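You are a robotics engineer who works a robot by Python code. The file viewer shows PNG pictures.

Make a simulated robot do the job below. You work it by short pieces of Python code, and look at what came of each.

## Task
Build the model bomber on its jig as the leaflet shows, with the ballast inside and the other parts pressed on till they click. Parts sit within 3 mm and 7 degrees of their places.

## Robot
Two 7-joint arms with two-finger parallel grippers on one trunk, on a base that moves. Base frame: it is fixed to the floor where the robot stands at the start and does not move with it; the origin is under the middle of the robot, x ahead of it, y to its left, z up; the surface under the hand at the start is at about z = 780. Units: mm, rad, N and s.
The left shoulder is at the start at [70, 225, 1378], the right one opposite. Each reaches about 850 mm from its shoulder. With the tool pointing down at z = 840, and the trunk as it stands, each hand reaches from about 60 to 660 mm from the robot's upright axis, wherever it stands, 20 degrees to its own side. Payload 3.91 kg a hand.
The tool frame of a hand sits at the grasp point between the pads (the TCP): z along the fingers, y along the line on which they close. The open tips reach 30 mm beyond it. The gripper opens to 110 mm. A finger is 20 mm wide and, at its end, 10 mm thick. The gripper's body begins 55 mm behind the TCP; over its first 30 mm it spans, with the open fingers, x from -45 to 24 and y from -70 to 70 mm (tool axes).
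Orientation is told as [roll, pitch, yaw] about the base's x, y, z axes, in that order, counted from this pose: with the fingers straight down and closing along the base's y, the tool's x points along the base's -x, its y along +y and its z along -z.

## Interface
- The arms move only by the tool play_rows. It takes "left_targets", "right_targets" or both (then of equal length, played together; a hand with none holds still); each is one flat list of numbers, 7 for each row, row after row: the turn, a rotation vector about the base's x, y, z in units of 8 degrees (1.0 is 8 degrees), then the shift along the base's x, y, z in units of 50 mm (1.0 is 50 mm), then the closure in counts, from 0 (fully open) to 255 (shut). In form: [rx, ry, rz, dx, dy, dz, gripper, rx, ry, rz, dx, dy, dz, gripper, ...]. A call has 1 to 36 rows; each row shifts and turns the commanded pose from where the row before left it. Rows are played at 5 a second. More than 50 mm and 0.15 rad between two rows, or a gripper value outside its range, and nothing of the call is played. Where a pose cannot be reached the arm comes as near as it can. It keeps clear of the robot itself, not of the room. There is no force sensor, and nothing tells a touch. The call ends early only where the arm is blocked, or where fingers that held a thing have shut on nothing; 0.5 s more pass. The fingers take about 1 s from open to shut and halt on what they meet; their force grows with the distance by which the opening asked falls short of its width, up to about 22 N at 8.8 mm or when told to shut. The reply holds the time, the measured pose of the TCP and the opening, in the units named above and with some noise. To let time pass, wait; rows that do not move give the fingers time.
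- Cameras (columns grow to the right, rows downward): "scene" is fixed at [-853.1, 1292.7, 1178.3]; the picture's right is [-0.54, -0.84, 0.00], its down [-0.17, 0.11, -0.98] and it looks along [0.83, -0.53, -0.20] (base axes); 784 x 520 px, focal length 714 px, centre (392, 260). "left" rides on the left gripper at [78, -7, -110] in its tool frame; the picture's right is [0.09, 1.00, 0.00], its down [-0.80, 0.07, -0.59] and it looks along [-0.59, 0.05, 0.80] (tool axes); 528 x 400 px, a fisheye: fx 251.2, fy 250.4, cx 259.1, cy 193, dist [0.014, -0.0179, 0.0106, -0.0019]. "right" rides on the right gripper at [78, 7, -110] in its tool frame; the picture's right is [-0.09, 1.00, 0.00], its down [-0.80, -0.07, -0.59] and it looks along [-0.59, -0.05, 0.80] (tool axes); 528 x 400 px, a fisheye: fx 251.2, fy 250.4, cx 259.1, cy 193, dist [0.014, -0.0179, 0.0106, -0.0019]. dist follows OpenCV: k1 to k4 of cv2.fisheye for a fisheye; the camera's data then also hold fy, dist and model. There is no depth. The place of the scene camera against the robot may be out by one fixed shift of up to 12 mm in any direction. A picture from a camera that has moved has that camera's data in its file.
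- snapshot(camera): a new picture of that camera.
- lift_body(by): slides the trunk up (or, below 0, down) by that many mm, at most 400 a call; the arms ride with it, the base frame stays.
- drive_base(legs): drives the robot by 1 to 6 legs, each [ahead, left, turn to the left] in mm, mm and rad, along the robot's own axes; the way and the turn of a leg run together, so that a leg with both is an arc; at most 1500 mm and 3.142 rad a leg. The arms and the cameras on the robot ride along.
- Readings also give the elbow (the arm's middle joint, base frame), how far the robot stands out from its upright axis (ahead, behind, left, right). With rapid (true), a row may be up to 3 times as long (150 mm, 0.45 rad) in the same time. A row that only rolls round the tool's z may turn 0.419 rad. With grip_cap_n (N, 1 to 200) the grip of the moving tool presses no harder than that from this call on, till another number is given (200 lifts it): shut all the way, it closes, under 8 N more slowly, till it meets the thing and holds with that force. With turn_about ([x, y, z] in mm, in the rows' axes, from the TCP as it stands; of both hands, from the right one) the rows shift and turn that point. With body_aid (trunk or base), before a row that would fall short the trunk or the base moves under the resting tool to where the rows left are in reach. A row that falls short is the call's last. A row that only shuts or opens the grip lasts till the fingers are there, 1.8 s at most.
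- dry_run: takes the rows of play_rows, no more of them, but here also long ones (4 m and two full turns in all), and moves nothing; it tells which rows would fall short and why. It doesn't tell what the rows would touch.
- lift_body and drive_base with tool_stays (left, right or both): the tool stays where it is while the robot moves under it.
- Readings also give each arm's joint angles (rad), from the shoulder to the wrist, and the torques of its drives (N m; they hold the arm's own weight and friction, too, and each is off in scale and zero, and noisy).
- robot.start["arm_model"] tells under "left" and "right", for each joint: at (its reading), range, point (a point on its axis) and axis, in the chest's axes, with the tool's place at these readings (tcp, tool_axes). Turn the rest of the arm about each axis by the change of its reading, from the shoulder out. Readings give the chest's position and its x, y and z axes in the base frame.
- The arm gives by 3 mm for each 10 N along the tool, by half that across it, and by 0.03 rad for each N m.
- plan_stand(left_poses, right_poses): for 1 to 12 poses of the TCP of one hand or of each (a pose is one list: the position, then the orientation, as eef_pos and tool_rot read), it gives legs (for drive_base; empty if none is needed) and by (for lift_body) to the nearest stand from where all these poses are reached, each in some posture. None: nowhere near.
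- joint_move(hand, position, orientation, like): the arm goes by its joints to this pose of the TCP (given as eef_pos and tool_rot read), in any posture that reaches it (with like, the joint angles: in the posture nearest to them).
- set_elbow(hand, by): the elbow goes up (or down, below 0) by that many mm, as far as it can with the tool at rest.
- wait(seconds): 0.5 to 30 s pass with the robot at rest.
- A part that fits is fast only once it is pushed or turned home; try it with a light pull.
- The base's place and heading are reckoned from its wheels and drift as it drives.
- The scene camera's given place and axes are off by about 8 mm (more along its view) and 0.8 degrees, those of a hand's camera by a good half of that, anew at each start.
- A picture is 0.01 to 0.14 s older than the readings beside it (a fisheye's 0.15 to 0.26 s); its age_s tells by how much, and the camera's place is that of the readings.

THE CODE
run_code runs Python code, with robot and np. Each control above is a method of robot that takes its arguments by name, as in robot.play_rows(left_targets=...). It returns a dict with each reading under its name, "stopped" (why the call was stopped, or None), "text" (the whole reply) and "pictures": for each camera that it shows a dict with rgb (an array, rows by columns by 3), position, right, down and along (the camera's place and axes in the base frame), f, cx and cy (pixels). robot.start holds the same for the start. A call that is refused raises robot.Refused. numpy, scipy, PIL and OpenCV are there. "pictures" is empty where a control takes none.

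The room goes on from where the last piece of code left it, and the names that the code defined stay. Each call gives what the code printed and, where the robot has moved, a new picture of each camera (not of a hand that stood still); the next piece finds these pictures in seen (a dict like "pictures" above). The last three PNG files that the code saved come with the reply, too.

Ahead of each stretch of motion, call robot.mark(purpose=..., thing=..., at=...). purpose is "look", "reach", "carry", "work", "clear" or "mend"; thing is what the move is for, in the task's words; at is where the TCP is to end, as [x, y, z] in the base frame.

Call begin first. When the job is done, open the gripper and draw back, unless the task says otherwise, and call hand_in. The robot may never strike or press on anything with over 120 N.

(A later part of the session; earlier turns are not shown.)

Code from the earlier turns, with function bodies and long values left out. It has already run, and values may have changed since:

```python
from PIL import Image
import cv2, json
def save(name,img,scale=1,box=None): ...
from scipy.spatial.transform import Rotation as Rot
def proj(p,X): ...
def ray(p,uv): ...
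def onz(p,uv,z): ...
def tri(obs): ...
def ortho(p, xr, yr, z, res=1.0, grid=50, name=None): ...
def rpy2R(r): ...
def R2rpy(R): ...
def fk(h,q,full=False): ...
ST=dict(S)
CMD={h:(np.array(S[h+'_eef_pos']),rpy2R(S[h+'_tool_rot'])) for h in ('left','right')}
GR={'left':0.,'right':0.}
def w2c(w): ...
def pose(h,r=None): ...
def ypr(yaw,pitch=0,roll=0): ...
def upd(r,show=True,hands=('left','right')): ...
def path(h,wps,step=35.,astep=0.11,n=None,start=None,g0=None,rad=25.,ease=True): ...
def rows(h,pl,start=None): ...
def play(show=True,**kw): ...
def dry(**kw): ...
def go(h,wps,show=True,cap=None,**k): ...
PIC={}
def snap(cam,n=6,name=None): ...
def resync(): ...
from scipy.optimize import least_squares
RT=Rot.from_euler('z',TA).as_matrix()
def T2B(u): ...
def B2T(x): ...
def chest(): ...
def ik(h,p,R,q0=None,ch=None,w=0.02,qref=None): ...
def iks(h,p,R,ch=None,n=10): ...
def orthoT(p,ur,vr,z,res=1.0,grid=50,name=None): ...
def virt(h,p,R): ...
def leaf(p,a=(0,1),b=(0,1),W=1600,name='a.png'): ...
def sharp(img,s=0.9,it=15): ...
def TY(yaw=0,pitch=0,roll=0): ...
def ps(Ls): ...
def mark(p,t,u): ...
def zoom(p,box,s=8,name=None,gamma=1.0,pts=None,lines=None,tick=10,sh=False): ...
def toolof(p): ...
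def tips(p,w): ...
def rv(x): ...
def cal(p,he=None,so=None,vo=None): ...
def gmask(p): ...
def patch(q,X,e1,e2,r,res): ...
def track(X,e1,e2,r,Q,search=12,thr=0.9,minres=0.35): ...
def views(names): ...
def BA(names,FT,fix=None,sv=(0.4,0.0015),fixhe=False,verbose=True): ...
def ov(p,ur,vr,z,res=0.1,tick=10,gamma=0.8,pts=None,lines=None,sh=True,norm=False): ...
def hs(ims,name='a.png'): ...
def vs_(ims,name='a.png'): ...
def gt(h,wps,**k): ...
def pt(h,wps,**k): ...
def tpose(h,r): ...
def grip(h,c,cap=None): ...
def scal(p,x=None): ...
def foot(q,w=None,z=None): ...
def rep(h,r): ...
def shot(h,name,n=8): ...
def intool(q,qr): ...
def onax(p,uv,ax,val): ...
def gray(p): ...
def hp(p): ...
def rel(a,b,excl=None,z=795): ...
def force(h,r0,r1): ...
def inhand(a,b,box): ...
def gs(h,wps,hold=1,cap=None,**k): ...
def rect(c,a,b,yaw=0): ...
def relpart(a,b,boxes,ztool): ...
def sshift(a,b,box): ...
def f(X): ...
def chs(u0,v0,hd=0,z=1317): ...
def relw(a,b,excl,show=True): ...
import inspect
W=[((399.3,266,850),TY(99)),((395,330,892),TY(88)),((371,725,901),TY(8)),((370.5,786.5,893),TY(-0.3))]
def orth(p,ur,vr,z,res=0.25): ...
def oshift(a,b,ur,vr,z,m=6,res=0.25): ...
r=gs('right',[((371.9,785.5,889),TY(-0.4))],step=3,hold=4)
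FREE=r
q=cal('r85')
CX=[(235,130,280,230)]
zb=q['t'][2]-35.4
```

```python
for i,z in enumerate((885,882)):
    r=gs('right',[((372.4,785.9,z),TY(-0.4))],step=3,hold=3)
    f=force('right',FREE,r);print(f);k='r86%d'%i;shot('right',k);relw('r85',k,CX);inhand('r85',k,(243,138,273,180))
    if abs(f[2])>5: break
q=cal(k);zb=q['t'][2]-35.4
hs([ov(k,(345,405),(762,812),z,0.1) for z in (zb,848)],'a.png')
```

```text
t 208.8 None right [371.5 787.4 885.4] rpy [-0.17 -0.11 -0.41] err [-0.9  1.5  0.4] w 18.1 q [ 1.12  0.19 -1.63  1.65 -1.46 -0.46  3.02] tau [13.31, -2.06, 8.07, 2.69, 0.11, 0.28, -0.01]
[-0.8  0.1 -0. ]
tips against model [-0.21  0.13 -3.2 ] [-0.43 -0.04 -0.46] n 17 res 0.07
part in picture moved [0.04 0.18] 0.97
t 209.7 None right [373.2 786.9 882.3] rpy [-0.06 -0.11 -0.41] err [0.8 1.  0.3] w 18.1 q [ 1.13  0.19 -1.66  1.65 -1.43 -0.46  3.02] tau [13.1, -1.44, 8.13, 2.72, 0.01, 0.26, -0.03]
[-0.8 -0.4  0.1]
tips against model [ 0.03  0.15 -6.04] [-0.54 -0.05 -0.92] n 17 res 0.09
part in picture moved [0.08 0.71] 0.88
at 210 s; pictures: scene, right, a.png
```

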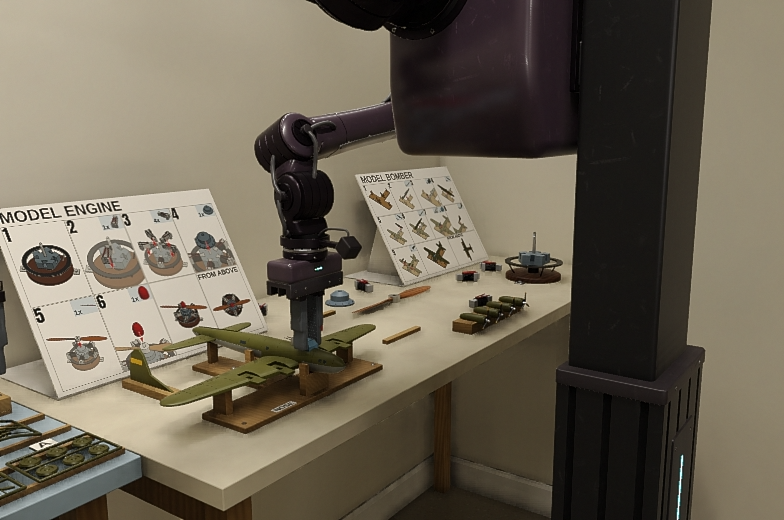

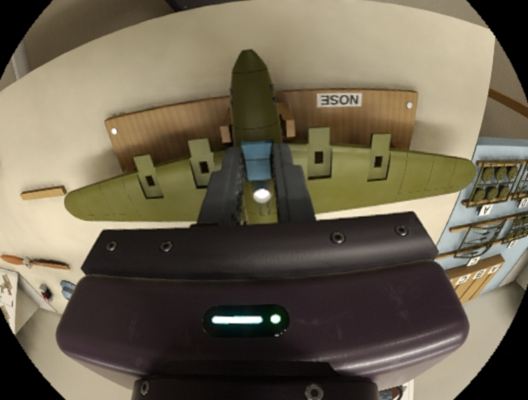

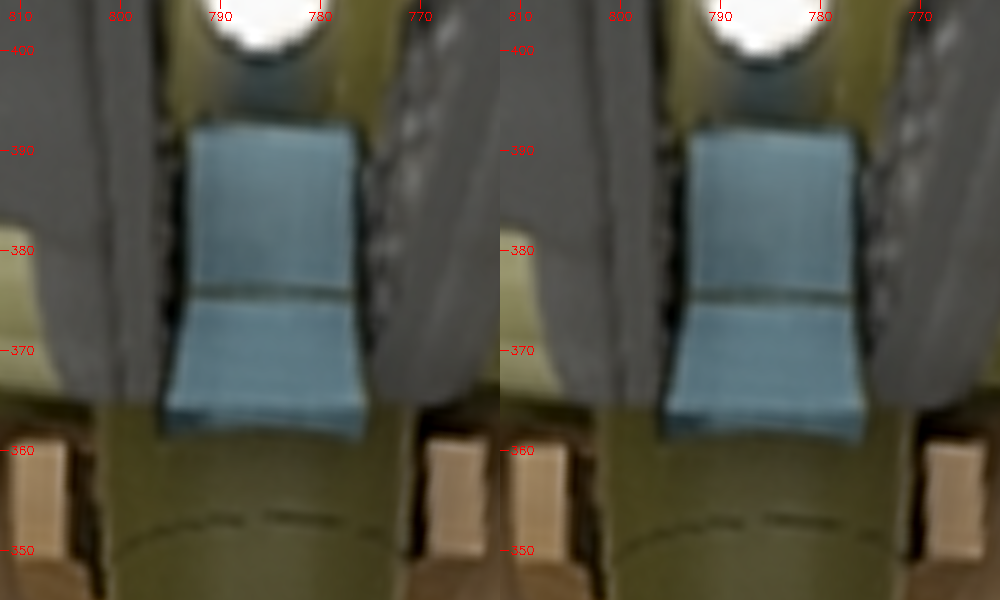

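```python
mark('work','canopy',(372,786,878));CB=(246,146,272,178)
for i,z in enumerate((880,878,876)):
    r=gs('right',[((372.4,785.9,z),TY(-0.3))],step=3,hold=2)
    f=force('right',FREE,r);print(f);k='r87%d'%i;shot('right',k);relw('r861',k,CX);inhand('r861',k,CB)
    if abs(f[2])>12: break
snap('scene',10,'s87')
hs([zoom(PIC[n],(215,115,300,215),7) for n in ('r861',k)],'a.png')
```

```text
t 210.4 None right [372.7 786.6 881. ] rpy [-0.06 -0.23 -0.41] err [0.3 0.7 1. ] w 18.1 q [ 1.14  0.19 -1.67  1.65 -1.42 -0.45  3.02] tau [13.53, -1.92, 8.04, 2.25, 0.18, 0.25, -0.07]
[-0.1  0.3 -0.8]
tips against model [ 0.25  0.18 -1.22] [0.13 0.04 0.01] n 22 res 0.08
part in picture moved [-0.01 -0.06] 1.0
t 211.1 None right [372.6 786.7 880.8] rpy [-0.11 -0.34 -0.41] err [0.2 0.8 2.8] w 18.1 q [ 1.13  0.19 -1.67  1.65 -1.41 -0.45  3.02] tau [12.36, -1.97, 7.1, 2.13, 0.04, 0.42, -0.02]
[-1.1 -0.  -3.4]
tips against model [ 0.4   0.26 -1.73] [ 0.18 -0.04 -0.01] n 22 res 0.07
part in picture moved [ 0.02 -0.05] 1.0
t 211.8 None right [372.6 786.8 880.7] rpy [-0.11 -0.23 -0.41] err [0.2 0.9 4.7] w 18.1 q [ 1.16  0.18 -1.7   1.65 -1.4  -0.43  3.03] tau [11.63, -2.07, 6.42, 1.24, 0.68, 0.15, -0.01]
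[ 0.7  2.3 -9.2]
tips against model [ 0.39  0.3  -1.75] [0.2  0.04 0.  ] n 22 res 0.05
part in picture moved [-0.03 -0.03] 1.0
at 212 s; pictures: scene, a.png
```

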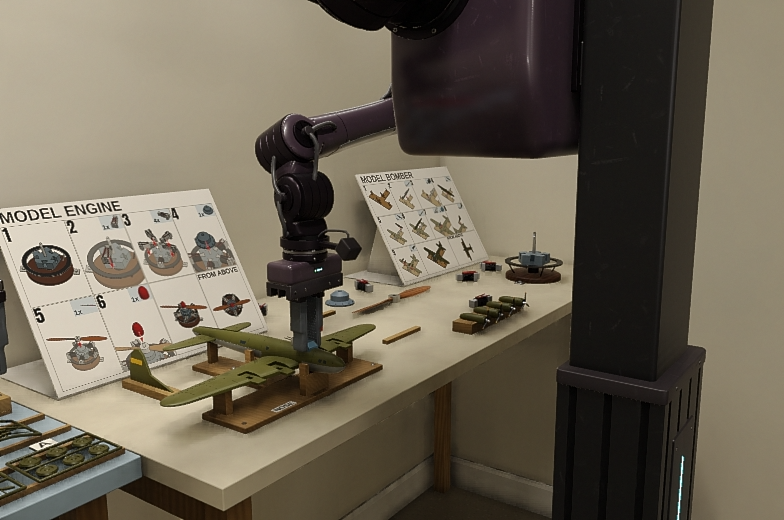

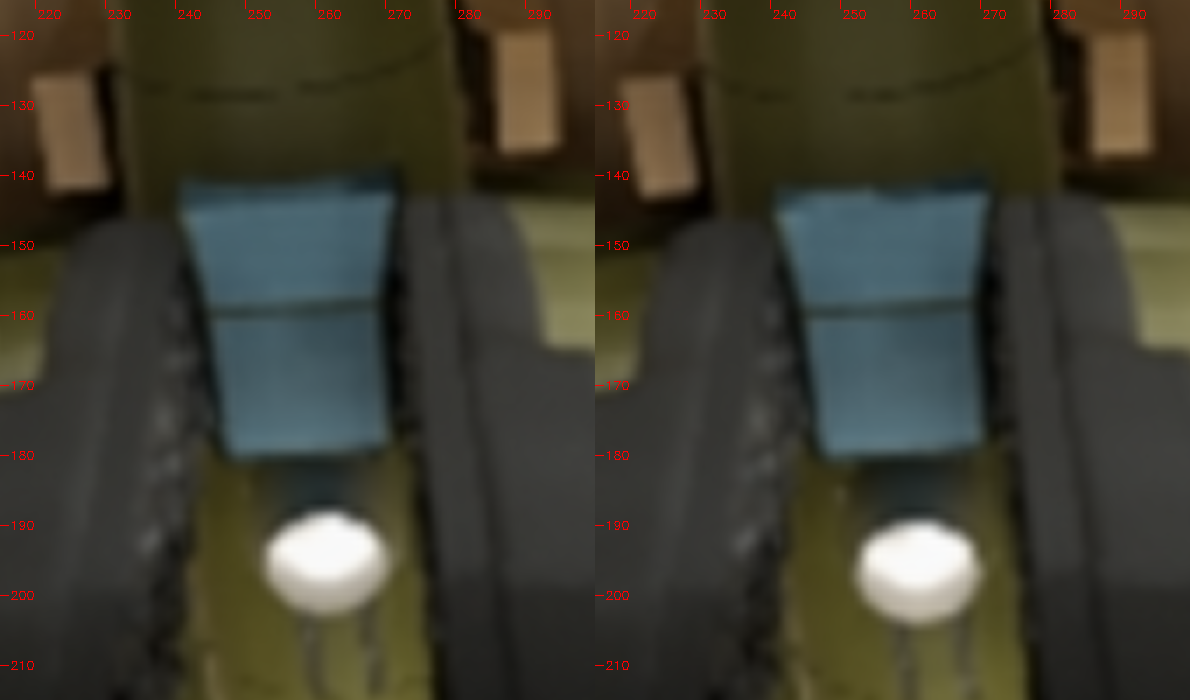

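```python
r=gs('right',[((372.4,785.9,882.8),TY(-0.3))],step=3,hold=4)
print(force('right',FREE,r));shot('right','r88');snap('scene',10,'s88')
relw('r872','r88',CX);inhand('r872','r88',CB)
for b in [(312,368,345,377),(233,367,264,380),(355,320,380,334),(285,265,320,290)]: print(sshift('s87','s88',b))
```

```text
t 213.5 None right [371.1 787.1 881.8] rpy [-0.23 -0.06 -0.36] err [-1.3  1.2 -1. ] w 18.1 q [ 1.14  0.19 -1.67  1.65 -1.42 -0.44  3.03] tau [13.27, -2.94, 8.22, 3.38, 0.0, 0.58, 0.0]
[-2.5 -0.   2.1]
tips against model [-0.01  0.06  0.25] [ 0.08 -0.44 -0.17] n 17 res 0.03
part in picture moved [ 0.05 -0.02] 1.0
[-0.3  -0.94]
[ 0.09 -0.4 ]
[-0.35 -1.02]
[-0.48 -1.1 ]
at 214 s; pictures: scene
```

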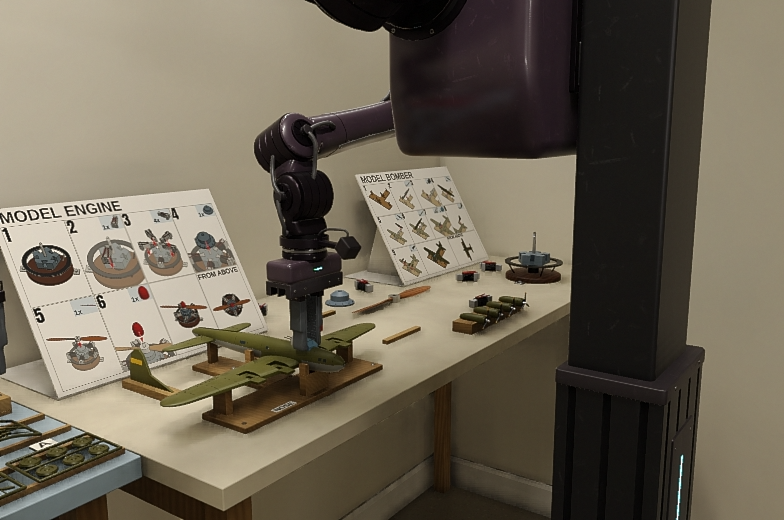

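```python
r=gs('right',[((372.4,785.9,880.0),TY(-0.3))],step=3,hold=1)
mark('clear','canopy',(371,786,899))
r=grip('right',w2c(32))
snap('scene',16,'s89')
for b in [(312,368,345,377),(233,367,264,380),(355,320,380,334)]: print(sshift('s87','s89',b))
zoom(PIC['s89'],(110,315,260,410),9,'a.png',gamma=0.8,sh=True)
print([(k,B2T(toolof(p)[0]).round(0).tolist(),p.get('stand')) for k,p in PIC.items() if p['cam']=='left'])
print([(k,B2T(toolof(p)[0]).round(0).tolist(),p.get('stand')) for k,p in PIC.items() if p['cam']=='right' and B2T(toolof(p)[0])[1]>600 and B2T(toolof(p)[0])[2]>890])
```

```text
t 214.0 None right [371.8 786.7 880.4] rpy [-0.11 -0.23 -0.41] err [-0.6  0.8  0.4] w 18.1 q [ 1.14  0.19 -1.67  1.65 -1.42 -0.45  3.02] tau [12.68, -1.73, 7.82, 3.16, 0.03, 0.55, -0.07]
t 215.1 None right [371.  785.6 881. ] rpy [-0.11 -0.11 -0.41] err [-1.4 -0.3  1. ] w 32.0 q [ 1.14  0.19 -1.67  1.65 -1.42 -0.45  3.02] tau [14.09, -1.81, 8.25, 2.39, 0.12, 0.14, -0.01]
[-0.01 -0.02]
[-0.1 -0. ]
[-0.17  0.06]
[('l0', [543.0, 317.0, 1017.0], 0), ('l1', [378.0, 502.0, 1016.0], 1), ('l3', [379.0, 737.0, 1016.0], 3), ('l6', [377.0, 735.0, 957.0], 3), ('l14', [377.0, 735.0, 956.0], 3), ('l15', [407.0, 1255.0, 958.0], 4)]
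[('r16', [446.0, 679.0, 925.0], 4), ('r17', [480.0, 746.0, 893.0], 4), ('r28', [387.0, 715.0, 930.0], 4), ('r37', [385.0, 744.0, 916.0], 4), ('r45', [422.0, 735.0, 926.0], 4), ('r46', [610.0, 677.0, 926.0], 5), ('r57', [568.0, 732.0, 915.0], 5), ('r68', [429.0, 750.0, 924.0], 6), ('r72', [395.0, 787.0, 893.0], 6), ('r76', [394.0, 787.0, 890.0], 6), ('r80', [391.0, 786.0, 910.0], 6)]
at 215 s; pictures: scene, right, a.png
```

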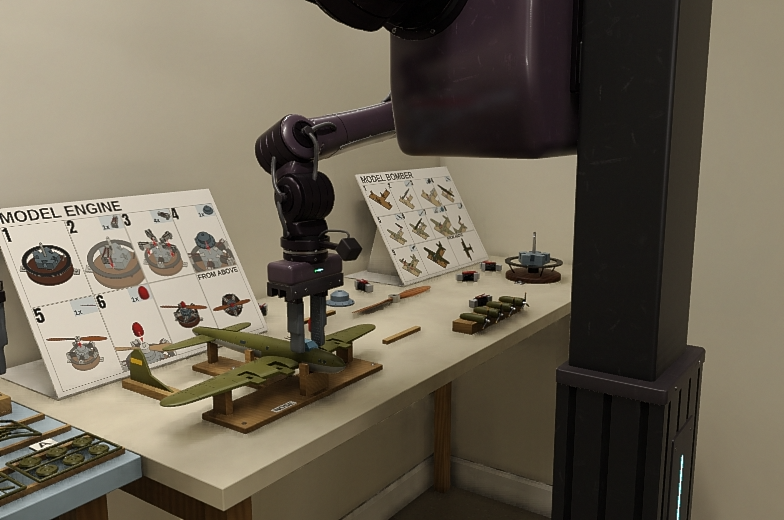

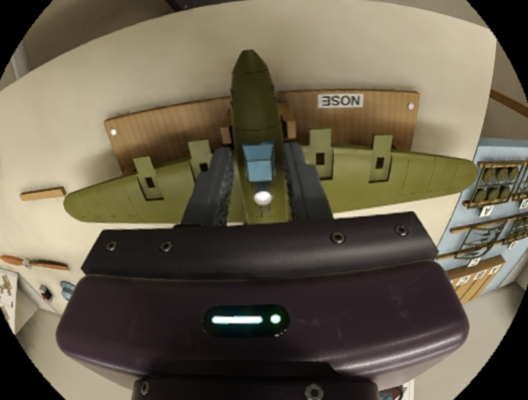

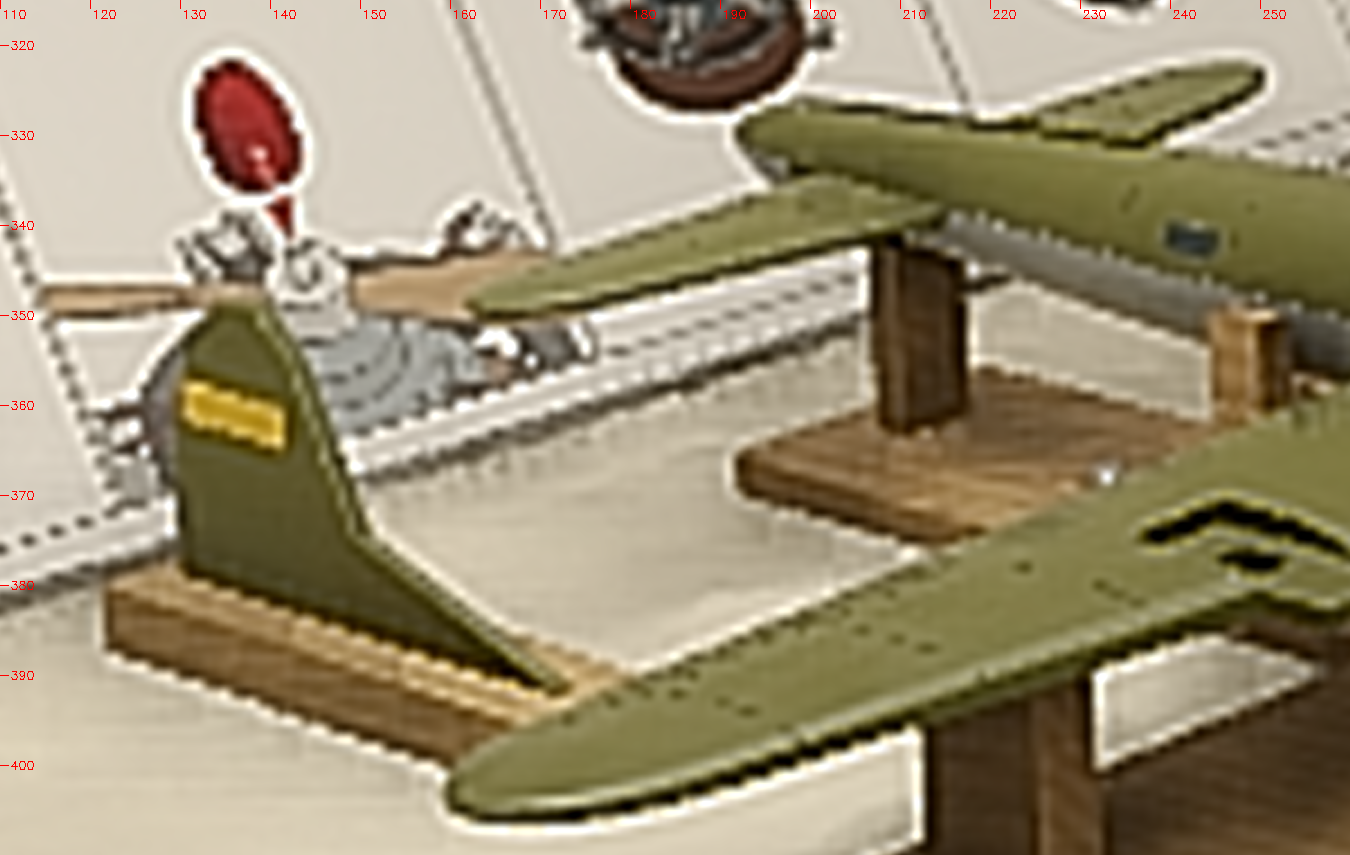

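```python
S=scal(PIC['s89'])
for nm,px in dict(top=(136,348.5),rearbase=(130.3,378.5),knee=(149,376),front=(171.5,392),rearup=(130.5,354)).items(): print(nm,onax(S,np.array(px,float),1,914).round(1))
for nm,px in dict(tail=(192,330),tailtop=(198,326.5),slotfront=(236,330.5)).items(): print(nm,onax(S,np.array(px,float),1,787).round(1))
print([(k,B2T(toolof(p)[0]).round(0).tolist(),p.get('stand')) for k,p in PIC.items() if p['cam']=='right' and k[1:3].isdigit() and 45<=int(k[1:3])<=68])
```

```text
top [577.3 914.  845.3]
rearbase [596.3 914.  795.6]
knee [551.1 914.  809.2]
front [502.3 914.  796.2]
rearup [591.5 914.  834.2]
tail [609.7 787.  836.3]
tailtop [594.5 787.  844.8]
slotfront [506.7 787.  853.5]
[('r45', [422.0, 735.0, 926.0], 4), ('r46', [610.0, 677.0, 926.0], 5), ('r47', [405.0, -9.0, 839.0], 5), ('r48', [410.0, -3.0, 814.0], 5), ('r49', [409.0, -3.0, 810.0], 5), ('r50', [410.0, -4.0, 810.0], 5), ('r51', [410.0, -4.0, 810.0], 5), ('r52', [410.0, -3.0, 836.0], 5), ('r53', [575.0, 784.0, 879.0], 5), ('r54', [575.0, 785.0, 867.0], 5), ('r55', [575.0, 786.0, 872.0], 5), ('r57', [568.0, 732.0, 915.0], 5), ('r58', [770.0, 334.0, 844.0], 5), ('r59', [788.0, 336.0, 812.0], 5), ('r60', [788.0, 335.0, 812.0], 5), ('r61', [700.0, 340.0, 909.0], 5), ('r62', [446.0, 785.0, 881.0], 6), ('r63', [450.0, 786.0, 874.0], 6), ('r64', [450.0, 787.0, 873.0], 6), ('r65', [448.0, 787.0, 872.0], 6), ('r66', [448.0, 787.0, 869.0], 6), ('r67', [448.0, 787.0, 870.0], 6), ('r68', [429.0, 750.0, 924.0], 6)]
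at 215 s; pictures: none, as the robot has not moved
```

```python
hs([ov('r67',(490,630),(762,812),847,0.15),ov('r68',(490,630),(762,812),847,0.15),ov('r57',(480,620),(880,940),796,0.15),ov('r68',(480,620),(880,940),796,0.15)],'a.png')
hs([np.clip(PIC[k]['rgb'],0,255).astype(np.uint8) for k in ('r57','r68','r58')],'b.png')
print(B2T(CMD['left'][0]),GR['left'],ST['left_joint angles'],robot.start['arm_model']['left']['range'])
```

```text
[ 410.55777486 1259.83471674  956.2       ] 0.0 [-0.634, 1.808, 0.14, 1.71, -1.044, 0.122, 1.836] [[-1.15192, 2.96706], [-0.40143, 2.56563], [-2.56563, 2.56563], [0.03491, 2.51327], [-1.46608, 1.46608], [-2.00713, 2.00713], [-3.00197, 3.00197]]
at 215 s; pictures: a.png, b.png
```

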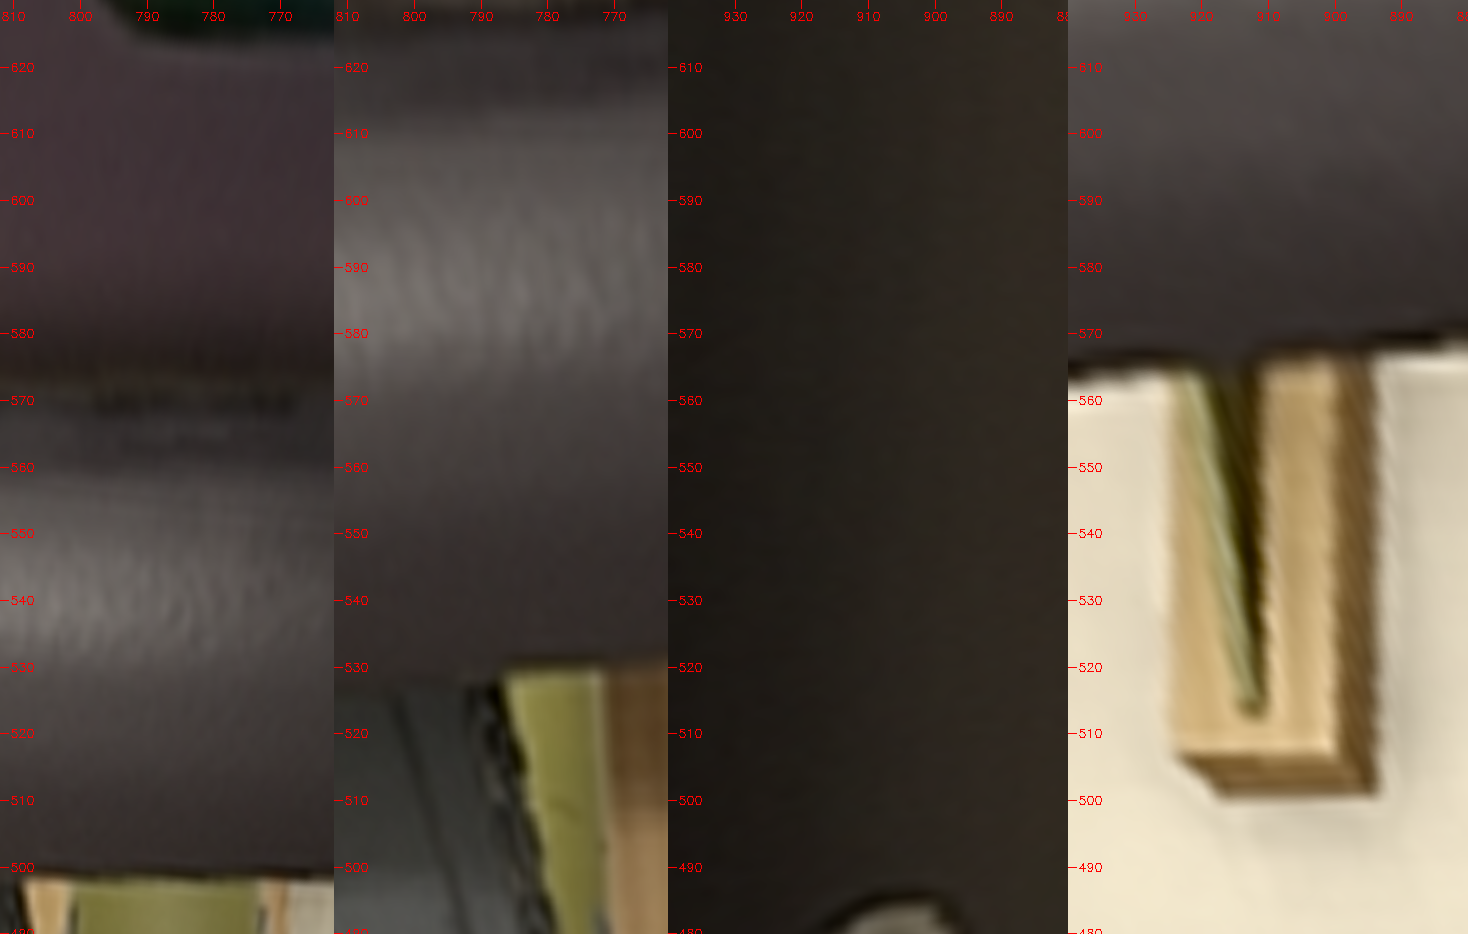

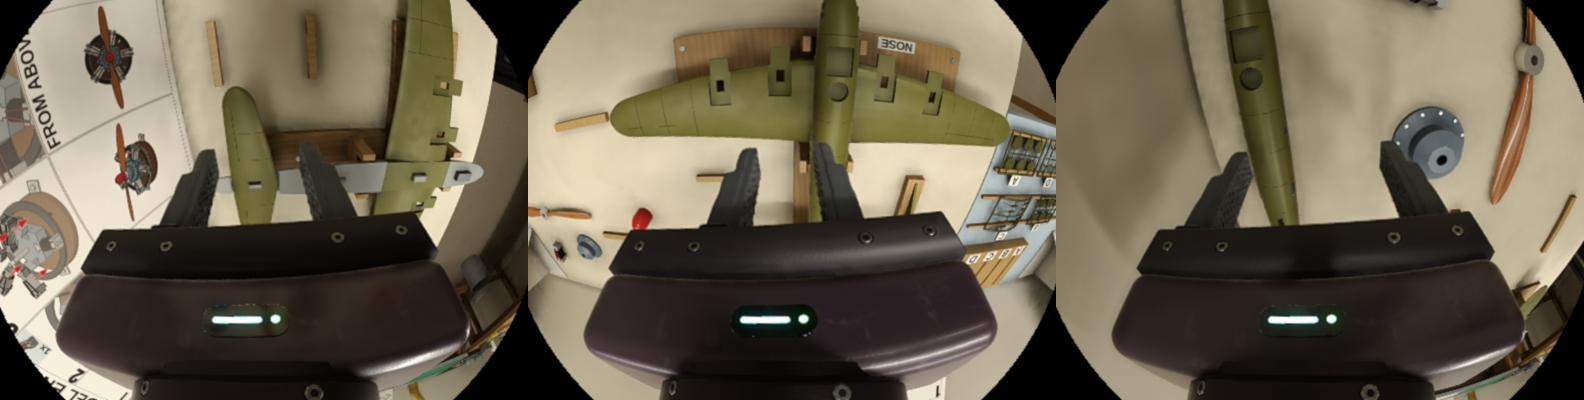

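```python
pr=pt('right',[((371,786,899),TY(-0.3))],step=10)
old=dict(CMD),dict(GR)
pr=pt('right',[((371.5,786,901),TY(0)),((368,740,905),TY(12)),((366,690,915),TY(32)),((337,370,905),TY(172)),((335,357,885),TY(180))],step=40,rad=8)
plf=pt('left',[((570,930,935),TY(0),w2c(34)),((575,912,915),TY(0),w2c(30))],step=25)
print(len(pr),len(plf))
for p in pr[:6]: print(B2T(p[0]).round(1))
dry(right=pr);dry(left=pt('left',[((570,930,935),TY(0)),((575,912,915),TY(0)),((575,912,832),TY(0)),((575,912,915),TY(0)),((580,787,915),TY(0)),((580,787,875),TY(0))],step=45));
```

```text
31 18
[371.7 785.6 896.7]
[370.1 767.1 902.6]
[368.3 743.5 904.7]
[367.5 726.8 907.6]
[366.9 711.4 910.7]
[366.2 696.  913.8]
right hand would fall short: row 1 (row 1: joint 5, 7 at its end (1 is at the shoulder); short by 6.0 mm and 0.0 rad; another posture of the arm reaches the last pose; with body_aid the robot looks for a place from which the rows are in reach)
left hand would fall short: row 7, 8, 9, 10, 11, 12, 16, 17, 18 (row 7: joint 1, 2 at its end (1 is at the shoulder); short by 19.0 mm and 0.0 rad; another posture of the arm reaches the last pose; with body_aid the robot looks for a place from which the rows are in reach)
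at 215 s; pictures: scene
```

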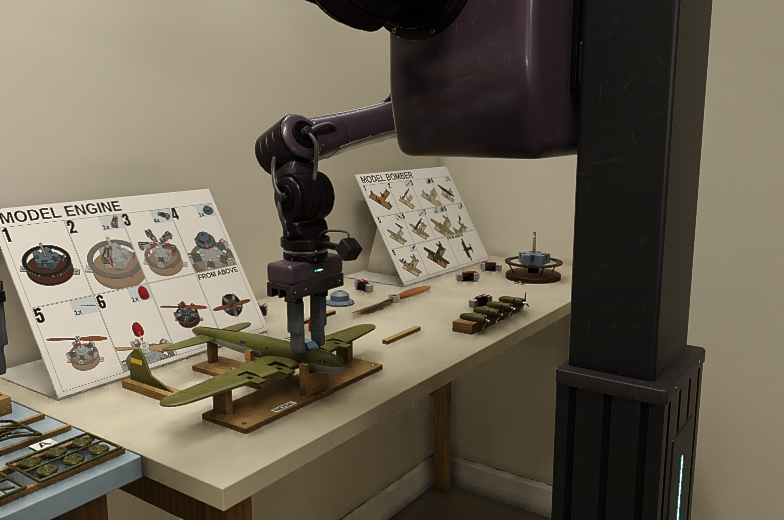

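```python
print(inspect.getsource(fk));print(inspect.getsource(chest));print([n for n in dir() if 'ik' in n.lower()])
print({k:v for k,v in ST.items() if 'elbow' in k or 'stand' in k})
RNG=np.array(robot.start['arm_model']['left']['range'])
def ik2(h,P,Rt,q0,dz=0,w=0.02):
    c,C=chest();c=c+[0,0,dz];p=C.T@(T2B(np.array(P,float))-c);Rd=C.T@Rt
    def f(q):
        a,B=fk(h,q);return np.r_[(a-p)/10,Rot.from_matrix(Rd.T@B).as_rotvec()*30,(q-q0)*w]
    s=least_squares(f,np.clip(q0,RNG[:,0]+.02,RNG[:,1]-.02),bounds=(RNG[:,0]+.01,RNG[:,1]-.01));return s.x,np.linalg.norm(s.fun[:3])*10
print(type(TY(0)))
q0=np.array(ST['left_joint angles'])
for dz in (0,-50,-100,-150,-200):
    for P in ((575,912,832),(580,787,875),(580,787,915)):
        q,e=ik2('left',P,TY(0),q0,dz);print(dz,P,q.round(2),e.round(1))
rng=np.random.default_rng(0)
for i in range(14):
    q,e=ik2('left',(575,912,832),TY(0),rng.uniform(RNG[:,0],RNG[:,1]))
    if e<1: print(q.round(2),ik2('left',(580,787,875),TY(0),q))
```

```text
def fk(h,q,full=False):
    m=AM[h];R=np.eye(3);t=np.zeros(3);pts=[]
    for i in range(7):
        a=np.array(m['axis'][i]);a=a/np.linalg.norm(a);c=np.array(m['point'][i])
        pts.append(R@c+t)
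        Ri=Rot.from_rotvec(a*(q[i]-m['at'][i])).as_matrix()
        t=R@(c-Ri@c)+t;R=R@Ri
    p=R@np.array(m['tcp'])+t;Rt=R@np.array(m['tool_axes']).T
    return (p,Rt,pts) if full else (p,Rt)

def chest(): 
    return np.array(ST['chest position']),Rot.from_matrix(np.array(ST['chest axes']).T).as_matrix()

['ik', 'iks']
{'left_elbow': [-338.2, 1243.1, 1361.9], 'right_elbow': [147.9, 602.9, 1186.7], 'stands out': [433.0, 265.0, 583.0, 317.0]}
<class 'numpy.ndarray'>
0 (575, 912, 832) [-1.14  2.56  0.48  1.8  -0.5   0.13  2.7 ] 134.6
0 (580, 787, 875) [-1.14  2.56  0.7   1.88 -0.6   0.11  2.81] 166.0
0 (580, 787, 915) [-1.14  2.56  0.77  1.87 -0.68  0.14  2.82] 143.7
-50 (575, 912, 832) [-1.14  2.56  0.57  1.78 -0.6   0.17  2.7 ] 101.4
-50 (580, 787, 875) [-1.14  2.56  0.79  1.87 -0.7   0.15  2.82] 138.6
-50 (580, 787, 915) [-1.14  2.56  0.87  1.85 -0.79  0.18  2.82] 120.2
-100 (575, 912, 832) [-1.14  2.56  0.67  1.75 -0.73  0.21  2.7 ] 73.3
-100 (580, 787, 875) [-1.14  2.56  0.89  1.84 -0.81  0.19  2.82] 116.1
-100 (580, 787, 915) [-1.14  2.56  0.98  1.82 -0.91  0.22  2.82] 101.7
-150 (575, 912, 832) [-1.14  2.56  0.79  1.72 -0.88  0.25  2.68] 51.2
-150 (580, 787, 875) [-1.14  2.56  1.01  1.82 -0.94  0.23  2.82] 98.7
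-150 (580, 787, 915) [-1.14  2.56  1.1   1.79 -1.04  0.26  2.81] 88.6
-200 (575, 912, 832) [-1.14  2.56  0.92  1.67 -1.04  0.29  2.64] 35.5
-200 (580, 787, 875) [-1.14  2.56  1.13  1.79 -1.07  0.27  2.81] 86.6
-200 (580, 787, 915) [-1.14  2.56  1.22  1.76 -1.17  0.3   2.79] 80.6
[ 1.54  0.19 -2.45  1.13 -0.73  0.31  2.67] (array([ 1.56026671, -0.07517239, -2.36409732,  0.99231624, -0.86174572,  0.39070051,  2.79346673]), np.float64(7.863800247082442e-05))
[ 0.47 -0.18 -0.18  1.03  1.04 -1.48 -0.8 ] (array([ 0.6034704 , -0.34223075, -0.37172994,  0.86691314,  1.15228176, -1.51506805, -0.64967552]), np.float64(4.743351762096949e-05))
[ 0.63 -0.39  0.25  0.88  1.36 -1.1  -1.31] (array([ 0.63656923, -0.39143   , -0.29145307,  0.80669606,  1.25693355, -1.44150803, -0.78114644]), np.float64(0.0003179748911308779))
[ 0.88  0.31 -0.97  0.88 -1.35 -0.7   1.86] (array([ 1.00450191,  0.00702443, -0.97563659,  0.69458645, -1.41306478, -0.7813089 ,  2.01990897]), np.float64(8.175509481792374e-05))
at 215 s; pictures: none, as the robot has not moved
```

```python
c,C=chest()
for seed in ([1.54,0.19,-2.45,1.13,-0.73,0.31,2.67],[1.3,0.25,-1.9,1.2,-1.1,0,2.4],[1.0,0.3,-1.4,1.1,-1.3,-0.4,2.1]):
    q1,e=ik2('left',(570,920,940),TY(0),np.array(seed));print('target',q1.round(2),e.round(2))
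    for P in ((575,912,832),(580,787,875),(580,787,960)): print('   ',P,ik2('left',P,TY(0),q1)[0].round(2))
    for s in np.linspace(0,1,9):
        q=q0+(q1-q0)*s;p,R,pts=fk('left',q,True);T=lambda x:B2T(c+C@x).round(0)
        print(round(s,2),'tcp',T(p),'z',(RT.T@C@R[:,2]).round(2),'elbow',T(pts[3]),'wrist',T(pts[5]))
snap('left',4,'l90');Image.fromarray(np.clip(PIC['l90']['rgb'],0,255).astype(np.uint8)).resize((1056,800)).save('a.png')
```

```text
target [ 1.81  0.32 -2.4   1.41 -0.85  0.34  2.7 ] 0.0
    (575, 912, 832) [ 1.54  0.19 -2.45  1.13 -0.73  0.31  2.67]
    (580, 787, 875) [ 1.57 -0.08 -2.38  1.   -0.85  0.4   2.81]
    (580, 787, 960) [ 1.77 -0.01 -2.3   1.18 -0.94  0.44  2.84]
0.0 tcp [ 408. 1258.  959.] z [ 0.  0. -1.] elbow [ 158. 1279. 1363.] wrist [ 408. 1258. 1149.]
0.12 tcp [ 379. 1251.  919.] z [ 0.03 -0.15 -0.99] elbow [ 122. 1288. 1321.] wrist [ 375. 1280. 1107.]
0.25 tcp [ 377. 1189.  873.] z [ 0.05 -0.34 -0.94] elbow [ 116. 1284. 1266.] wrist [ 368. 1253. 1052.]
0.38 tcp [ 396. 1093.  844.] z [ 0.03 -0.51 -0.86] elbow [ 143. 1268. 1216.] wrist [ 391. 1189. 1007.]
0.5 tcp [422. 988. 839.] z [-0.04 -0.61 -0.79] elbow [ 196. 1241. 1187.] wrist [ 429. 1103.  990.]
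0.62 tcp [441. 903. 851.] z [-0.14 -0.61 -0.78] elbow [ 262. 1205. 1189.] wrist [ 467. 1018.  999.]
0.75 tcp [461. 858. 866.] z [-0.2  -0.5  -0.84] elbow [ 324. 1163. 1225.] wrist [ 499.  953. 1027.]
0.88 tcp [500. 865. 888.] z [-0.16 -0.29 -0.94] elbow [ 368. 1117. 1289.] wrist [ 531.  920. 1067.]
1.0 tcp [570. 920. 940.] z [-0.  0. -1.] elbow [ 382. 1068. 1371.] wrist [ 570.  920. 1130.]
target [ 1.51  0.48 -1.85  1.31 -1.25  0.03  2.42] 0.0
    (575, 912, 832) [ 1.32  0.32 -1.94  1.02 -1.06  0.02  2.32]
    (580, 787, 875) [ 1.36  0.01 -1.9   0.85 -1.18  0.06  2.46]
    (580, 787, 960) [ 1.51  0.1  -1.82  1.04 -1.32  0.08  2.54]
0.0 tcp [ 408. 1258.  959.] z [ 0.  0. -1.] elbow [ 158. 1279. 1363.] wrist [ 408. 1258. 1149.]
0.12 tcp [ 382. 1268.  931.] z [ 0.01 -0.09 -1.  ] elbow [ 125. 1287. 1327.] wrist [ 380. 1285. 1121.]
0.25 tcp [ 374. 1236.  892.] z [ 0.01 -0.21 -0.98] elbow [ 114. 1286. 1279.] wrist [ 372. 1276. 1078.]
0.38 tcp [ 388. 1172.  858.] z [-0.   -0.33 -0.94] elbow [ 130. 1275. 1231.] wrist [ 388. 1235. 1037.]
0.5 tcp [ 416. 1092.  842.] z [-0.04 -0.42 -0.91] elbow [ 169. 1254. 1196.] wrist [ 424. 1172. 1014.]
0.62 tcp [ 449. 1014.  845.] z [-0.1  -0.44 -0.89] elbow [ 224. 1226. 1182.] wrist [ 467. 1098. 1014.]
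0.75 tcp [483. 954. 863.] z [-0.13 -0.37 -0.92] elbow [ 284. 1191. 1195.] wrist [ 508. 1025. 1037.]
0.88 tcp [521. 921. 893.] z [-0.11 -0.22 -0.97] elbow [ 337. 1151. 1233.] wrist [ 542.  963. 1077.]
1.0 tcp [570. 920. 940.] z [-0.  0. -1.] elbow [ 373. 1107. 1293.] wrist [ 570.  920. 1130.]
target [ 1.28  0.49 -1.46  1.24 -1.46 -0.23  2.29] 0.0
    (575, 912, 832) [ 1.14  0.36 -1.57  0.96 -1.21 -0.24  2.13]
    (580, 787, 875) [ 1.22  0.04 -1.55  0.77 -1.32 -0.24  2.27]
    (580, 787, 960) [ 1.38  0.11 -1.56  0.98 -1.46 -0.15  2.43]
0.0 tcp [ 408. 1258.  959.] z [ 0.  0. -1.] elbow [ 158. 1279. 1363.] wrist [ 408. 1258. 1149.]
0.12 tcp [ 386. 1278.  937.] z [ 0.01 -0.05 -1.  ] elbow [ 126. 1287. 1327.] wrist [ 384. 1287. 1127.]
0.25 tcp [ 376. 1260.  902.] z [ 0.01 -0.13 -0.99] elbow [ 113. 1286. 1281.] wrist [ 375. 1285. 1090.]
0.38 tcp [ 386. 1211.  867.] z [-0.01 -0.23 -0.97] elbow [ 124. 1276. 1233.] wrist [ 388. 1254. 1052.]
0.5 tcp [ 413. 1143.  846.] z [-0.04 -0.3  -0.95] elbow [ 156. 1257. 1194.] wrist [ 420. 1201. 1027.]
0.62 tcp [ 448. 1070.  844.] z [-0.08 -0.33 -0.94] elbow [ 205. 1229. 1172.] wrist [ 464. 1133. 1022.]
0.75 tcp [ 487. 1003.  860.] z [-0.11 -0.29 -0.95] elbow [ 261. 1195. 1172.] wrist [ 508. 1058. 1041.]
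0.88 tcp [527. 952. 892.] z [-0.09 -0.18 -0.98] elbow [ 317. 1155. 1195.] wrist [ 544.  985. 1079.]
1.0 tcp [570. 920. 940.] z [-0.  0. -1.] elbow [ 361. 1111. 1239.] wrist [ 570.  920. 1130.]
at 215 s; pictures: a.png
```

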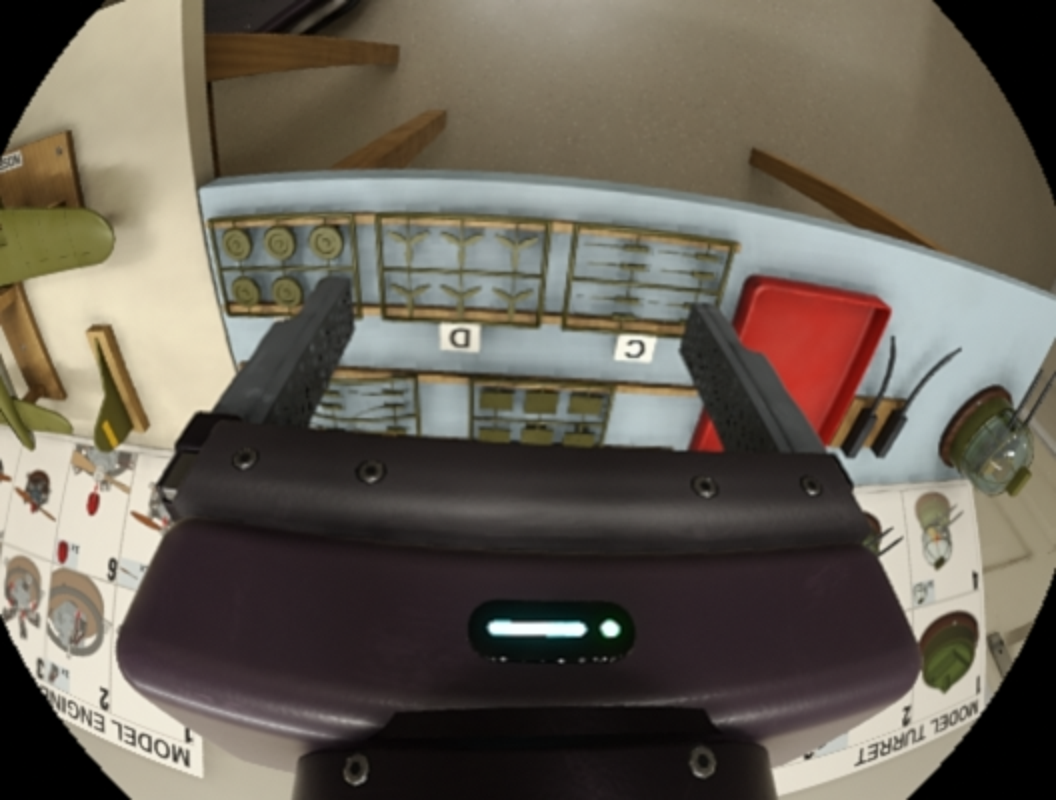

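```python
for P in ((570,920,1000),(570,920,1050),(570,920,1100),(570,920,1150),(560,1000,1100),(500,1100,1050),(400,1200,1000),(450,1200,1050)):
  for seed in ([1.54,0.19,-2.45,1.13,-0.73,0.31,2.67],[1.3,0.25,-1.9,1.2,-1.1,0,2.4]):
    q1,e=ik2('left',P,TY(0),np.array(seed));X=np.array([B2T(c+C@fk('left',q0+(q1-q0)*s)[0]) for s in np.linspace(0,1,21)])
    print(P,q1.round(2),e.round(1),'lowest',X[X[:,2].argmin()].round(0),'minv',X[:,1].min().round(0),'len',np.linalg.norm(np.diff(X,axis=0),axis=1).sum().round())
```

```text
(570, 920, 1000) [ 1.95  0.36 -2.37  1.49 -0.94  0.4   2.7 ] 0.0 lowest [ 419. 1065.  868.] minv 853.0 len 614.0
(570, 920, 1000) [ 1.61  0.51 -1.8   1.38 -1.37  0.07  2.45] 0.0 lowest [ 431. 1087.  873.] minv 917.0 len 521.0
(570, 920, 1050) [ 2.05  0.38 -2.34  1.53 -1.01  0.46  2.69] 0.0 lowest [ 418. 1102.  889.] minv 853.0 len 608.0
(570, 920, 1050) [ 1.69  0.52 -1.76  1.41 -1.46  0.12  2.46] 0.0 lowest [ 428. 1115.  894.] minv 917.0 len 517.0
(570, 920, 1100) [ 2.15  0.39 -2.31  1.54 -1.08  0.54  2.66] 0.0 lowest [ 428. 1099.  905.] minv 854.0 len 610.0
(570, 920, 1100) [ 1.86  0.51 -1.86  1.44 -1.46  0.27  2.49] 0.0 lowest [ 427. 1127.  910.] minv 909.0 len 533.0
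(570, 920, 1150) [ 2.24  0.38 -2.29  1.52 -1.16  0.63  2.62] 0.0 lowest [ 421. 1136.  917.] minv 856.0 len 620.0
(570, 920, 1150) [ 2.03  0.47 -1.96  1.44 -1.46  0.42  2.49] 0.0 lowest [ 425. 1143.  922.] minv 900.0 len 560.0
(560, 1000, 1100) [ 2.23  0.55 -2.43  1.62 -1.07  0.52  2.53] 0.0 lowest [ 420. 1118.  911.] minv 915.0 len 565.0
(560, 1000, 1100) [ 1.91  0.71 -1.92  1.52 -1.46  0.26  2.36] 0.0 lowest [ 420. 1155.  924.] minv 983.0 len 462.0
(500, 1100, 1050) [ 2.27  0.9  -2.56  1.79 -1.09  0.32  2.34] 0.0 lowest [ 407. 1137.  918.] minv 1018.0 len 426.0
(500, 1100, 1050) [ 1.8   1.08 -1.87  1.72 -1.46  0.09  2.2 ] 0.0 lowest [ 404. 1192.  944.] minv 1092.0 len 299.0
(400, 1200, 1000) [ 1.96  1.52 -2.15  1.89 -1.39 -0.04  1.94] 0.0 lowest [ 408. 1258.  959.] minv 1200.0 len 148.0
(400, 1200, 1000) [ 1.53  1.53 -1.7   1.89 -1.41 -0.05  1.93] 0.0 lowest [ 408. 1258.  959.] minv 1200.0 len 130.0
(450, 1200, 1050) [ 2.25  1.32 -2.38  1.76 -1.4   0.13  1.96] 0.0 lowest [ 390. 1229.  959.] minv 1176.0 len 227.0
(450, 1200, 1050) [ 2.08  1.35 -2.16  1.75 -1.46  0.09  1.95] 0.0 lowest [ 408. 1258.  959.] minv 1188.0 len 204.0
at 215 s; pictures: none, as the robot has not moved
```

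```python
for P in ((430,1170,965),(440,1150,965),(450,1120,970)):
    q1,e=ik2('left',P,TY(0),np.array([1.6,1.3,-1.9,1.8,-1.25,0,2.0]));X=np.array([B2T(c+C@fk('left',q0+(q1-q0)*s)[0]) for s in np.linspace(0,1,21)])
    print(P,q1.round(2),e.round(1),'lowest',X[X[:,2].argmin()].round(0),'minv',X[:,1].min().round(0),'len',np.linalg.norm(np.diff(X,axis=0),axis=1).sum().round())
pr=pt('right',[((371.5,786,901),TY(7)),((368,740,906),TY(22)),((366,690,915),TY(42)),((337,370,905),TY(174)),((335,357,885),TY(180))],step=40,rad=8)
for p in pr[:4]: print(B2T(p[0]).round(1))
d=dry(right=pr)
if 'every row' in d['text']:
    mark('clear','canopy',(335,357,885))
    r=rep('right',play(False,right=pr+[pr[-1]]*3));shot('right','r91');snap('scene',10,'s91')
    for b in [(312,368,345,377),(233,367,264,380),(355,320,380,334)]: print(sshift('s87','s91',b))
    hs([ov('r91',(280,380),(270,400),812,0.15),zoom(PIC['s91'],(270,325,340,385),10)],'a.png')
```

```text
(430, 1170, 965) [ 1.61  1.37 -1.91  1.81 -1.28 -0.06  2.01] 0.0 lowest [ 390. 1204.  936.] minv 1169.0 len 178.0
(440, 1150, 965) [ 1.61  1.31 -1.9   1.81 -1.28 -0.06  2.07] 0.0 lowest [ 391. 1197.  930.] minv 1149.0 len 200.0
(450, 1120, 970) [ 1.61  1.23 -1.89  1.83 -1.29 -0.06  2.16] 0.0 lowest [ 397. 1172.  926.] minv 1118.0 len 231.0
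[372.1 785.9 888.1]
[371.2 782.4 901.4]
[369.8 763.2 903.5]
[368.3 744.  905.6]
every row is in reach
t 222.4 None right [335.6 358.6 884. ] rpy [  -0.11    0.06 -179.92] err [ 0.6  1.6 -1. ] w 32.0 q [ 1.55  1.52 -2.17  1.98 -0.99 -0.23 -1.2 ] tau [6.19, 0.08, 7.13, 0.76, 0.16, 0.06, -0.01]
[ 0.09 -0.01]
[-0.09 -0.02]
[-0.14  0.06]
at 222 s; pictures: scene, right, a.png
```

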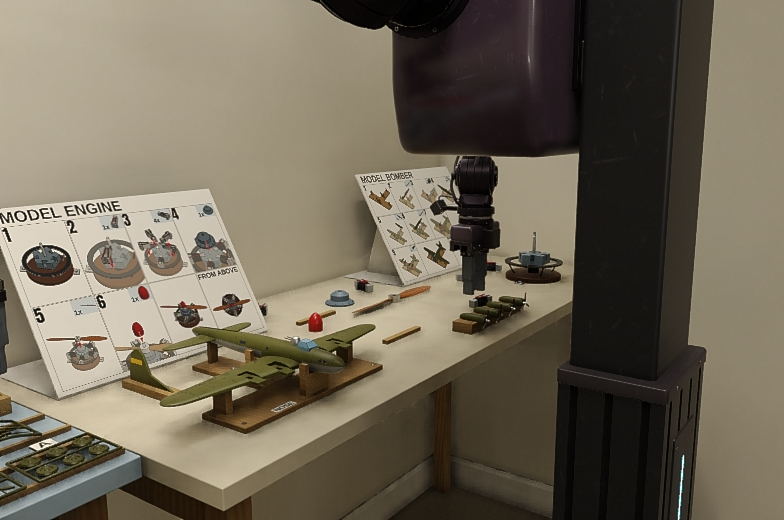

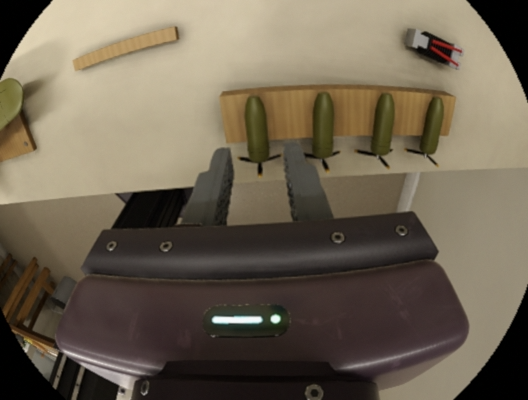

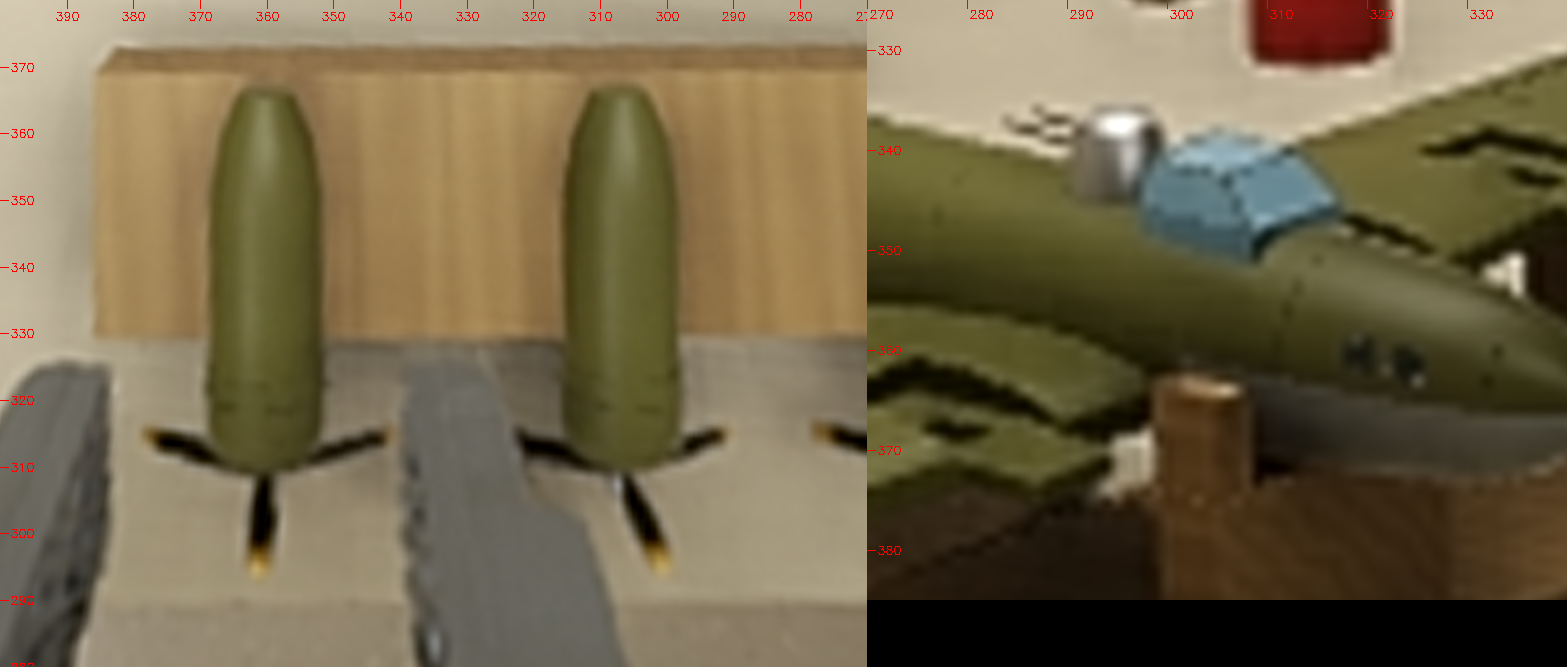

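```python
mark('reach','fin',(575,912,834))
yaw=float(np.arctan2(RT[1,0],RT[0,0]));print(yaw,ST['left_tool_rot'] if 'left_tool_rot' in ST else [k for k in ST if 'left' in k])
q1,e=ik2('left',(440,1150,965),TY(0),np.array([1.65,1.3,-2.0,1.8,-1.2,0,2.1]))
r=robot.joint_move(hand='left',position=[float(x) for x in T2B(np.array([440,1150,965.]))],orientation=[0,0,yaw],like=[float(x) for x in q1])
print(r['stopped']);upd(r,False);rep('left',r)
CMD['left']=(T2B(np.array([440,1150,965.])),TY(0))
dry(left=pt('left',[((570,930,940),TY(0)),((575,912,915),TY(0)),((575,912,832),TY(0)),((575,912,915),TY(0)),((580,787,915),TY(0)),((580,787,872),TY(0)),((580,787,950),TY(0))],step=45));
```

```text
0.3892084231947354 [-0.001, 0.001, 0.384]
None
t 228.1 None left [ 440.3 1149.5  965. ] rpy [-0.17  0.11 -0.13] err [  29.8 -110.3    8.8] w 110.1 q [ 1.67  1.31 -1.98  1.82 -1.26 -0.05  2.08] tau [10.98, -0.85, 7.9, 0.66, -0.05, 0.02, 0.1]
every row is in reach
at 228 s; pictures: scene, left
```

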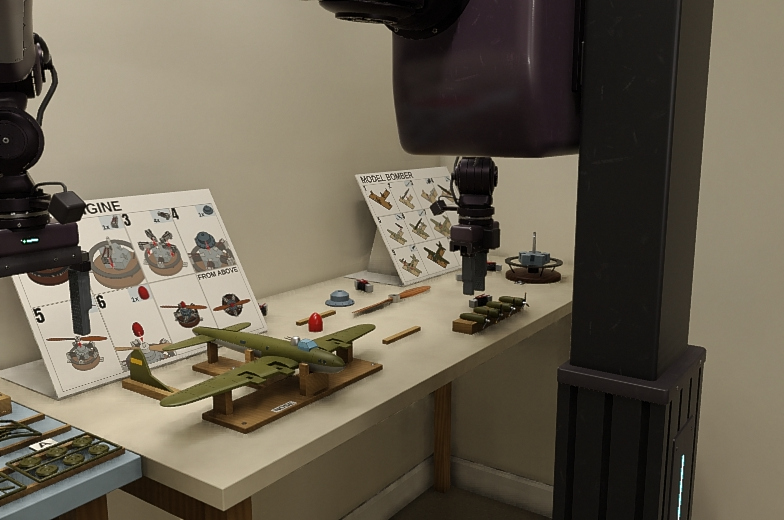

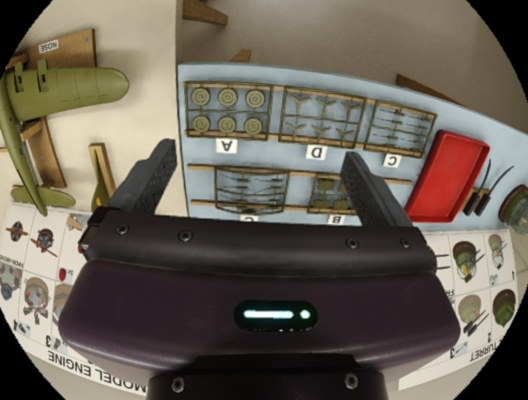

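```python
r=gs('left',[((570,930,925),TY(0),w2c(30)),((577,912,895),TY(0),w2c(28))],step=36,hold=4)
shot('left','l92');snap('scene',10,'s92');q=cal('l92');print(q['t'],q['position'])
hs([ov('l92',(490,635),(885,940),795,0.15,lines=foot(q)),ov('l92',(490,635),(760,815),848,0.15)],'a.png')
```

```text
t 231.8 None left [578.2 912.5 895.3] rpy [0.11 0.17 0.05] err [1.2 0.5 0.3] w 28.4 q [ 1.45  0.41 -1.91  1.2  -1.17  0.03  2.4 ] tau [18.28, 0.29, 7.06, -0.08, 0.0, 0.04, 0.08]
[578.24962087 912.53724614 896.13623892] [ 499.55357096  903.83831528 1010.82810556]
at 232 s; pictures: scene, left, a.png
```

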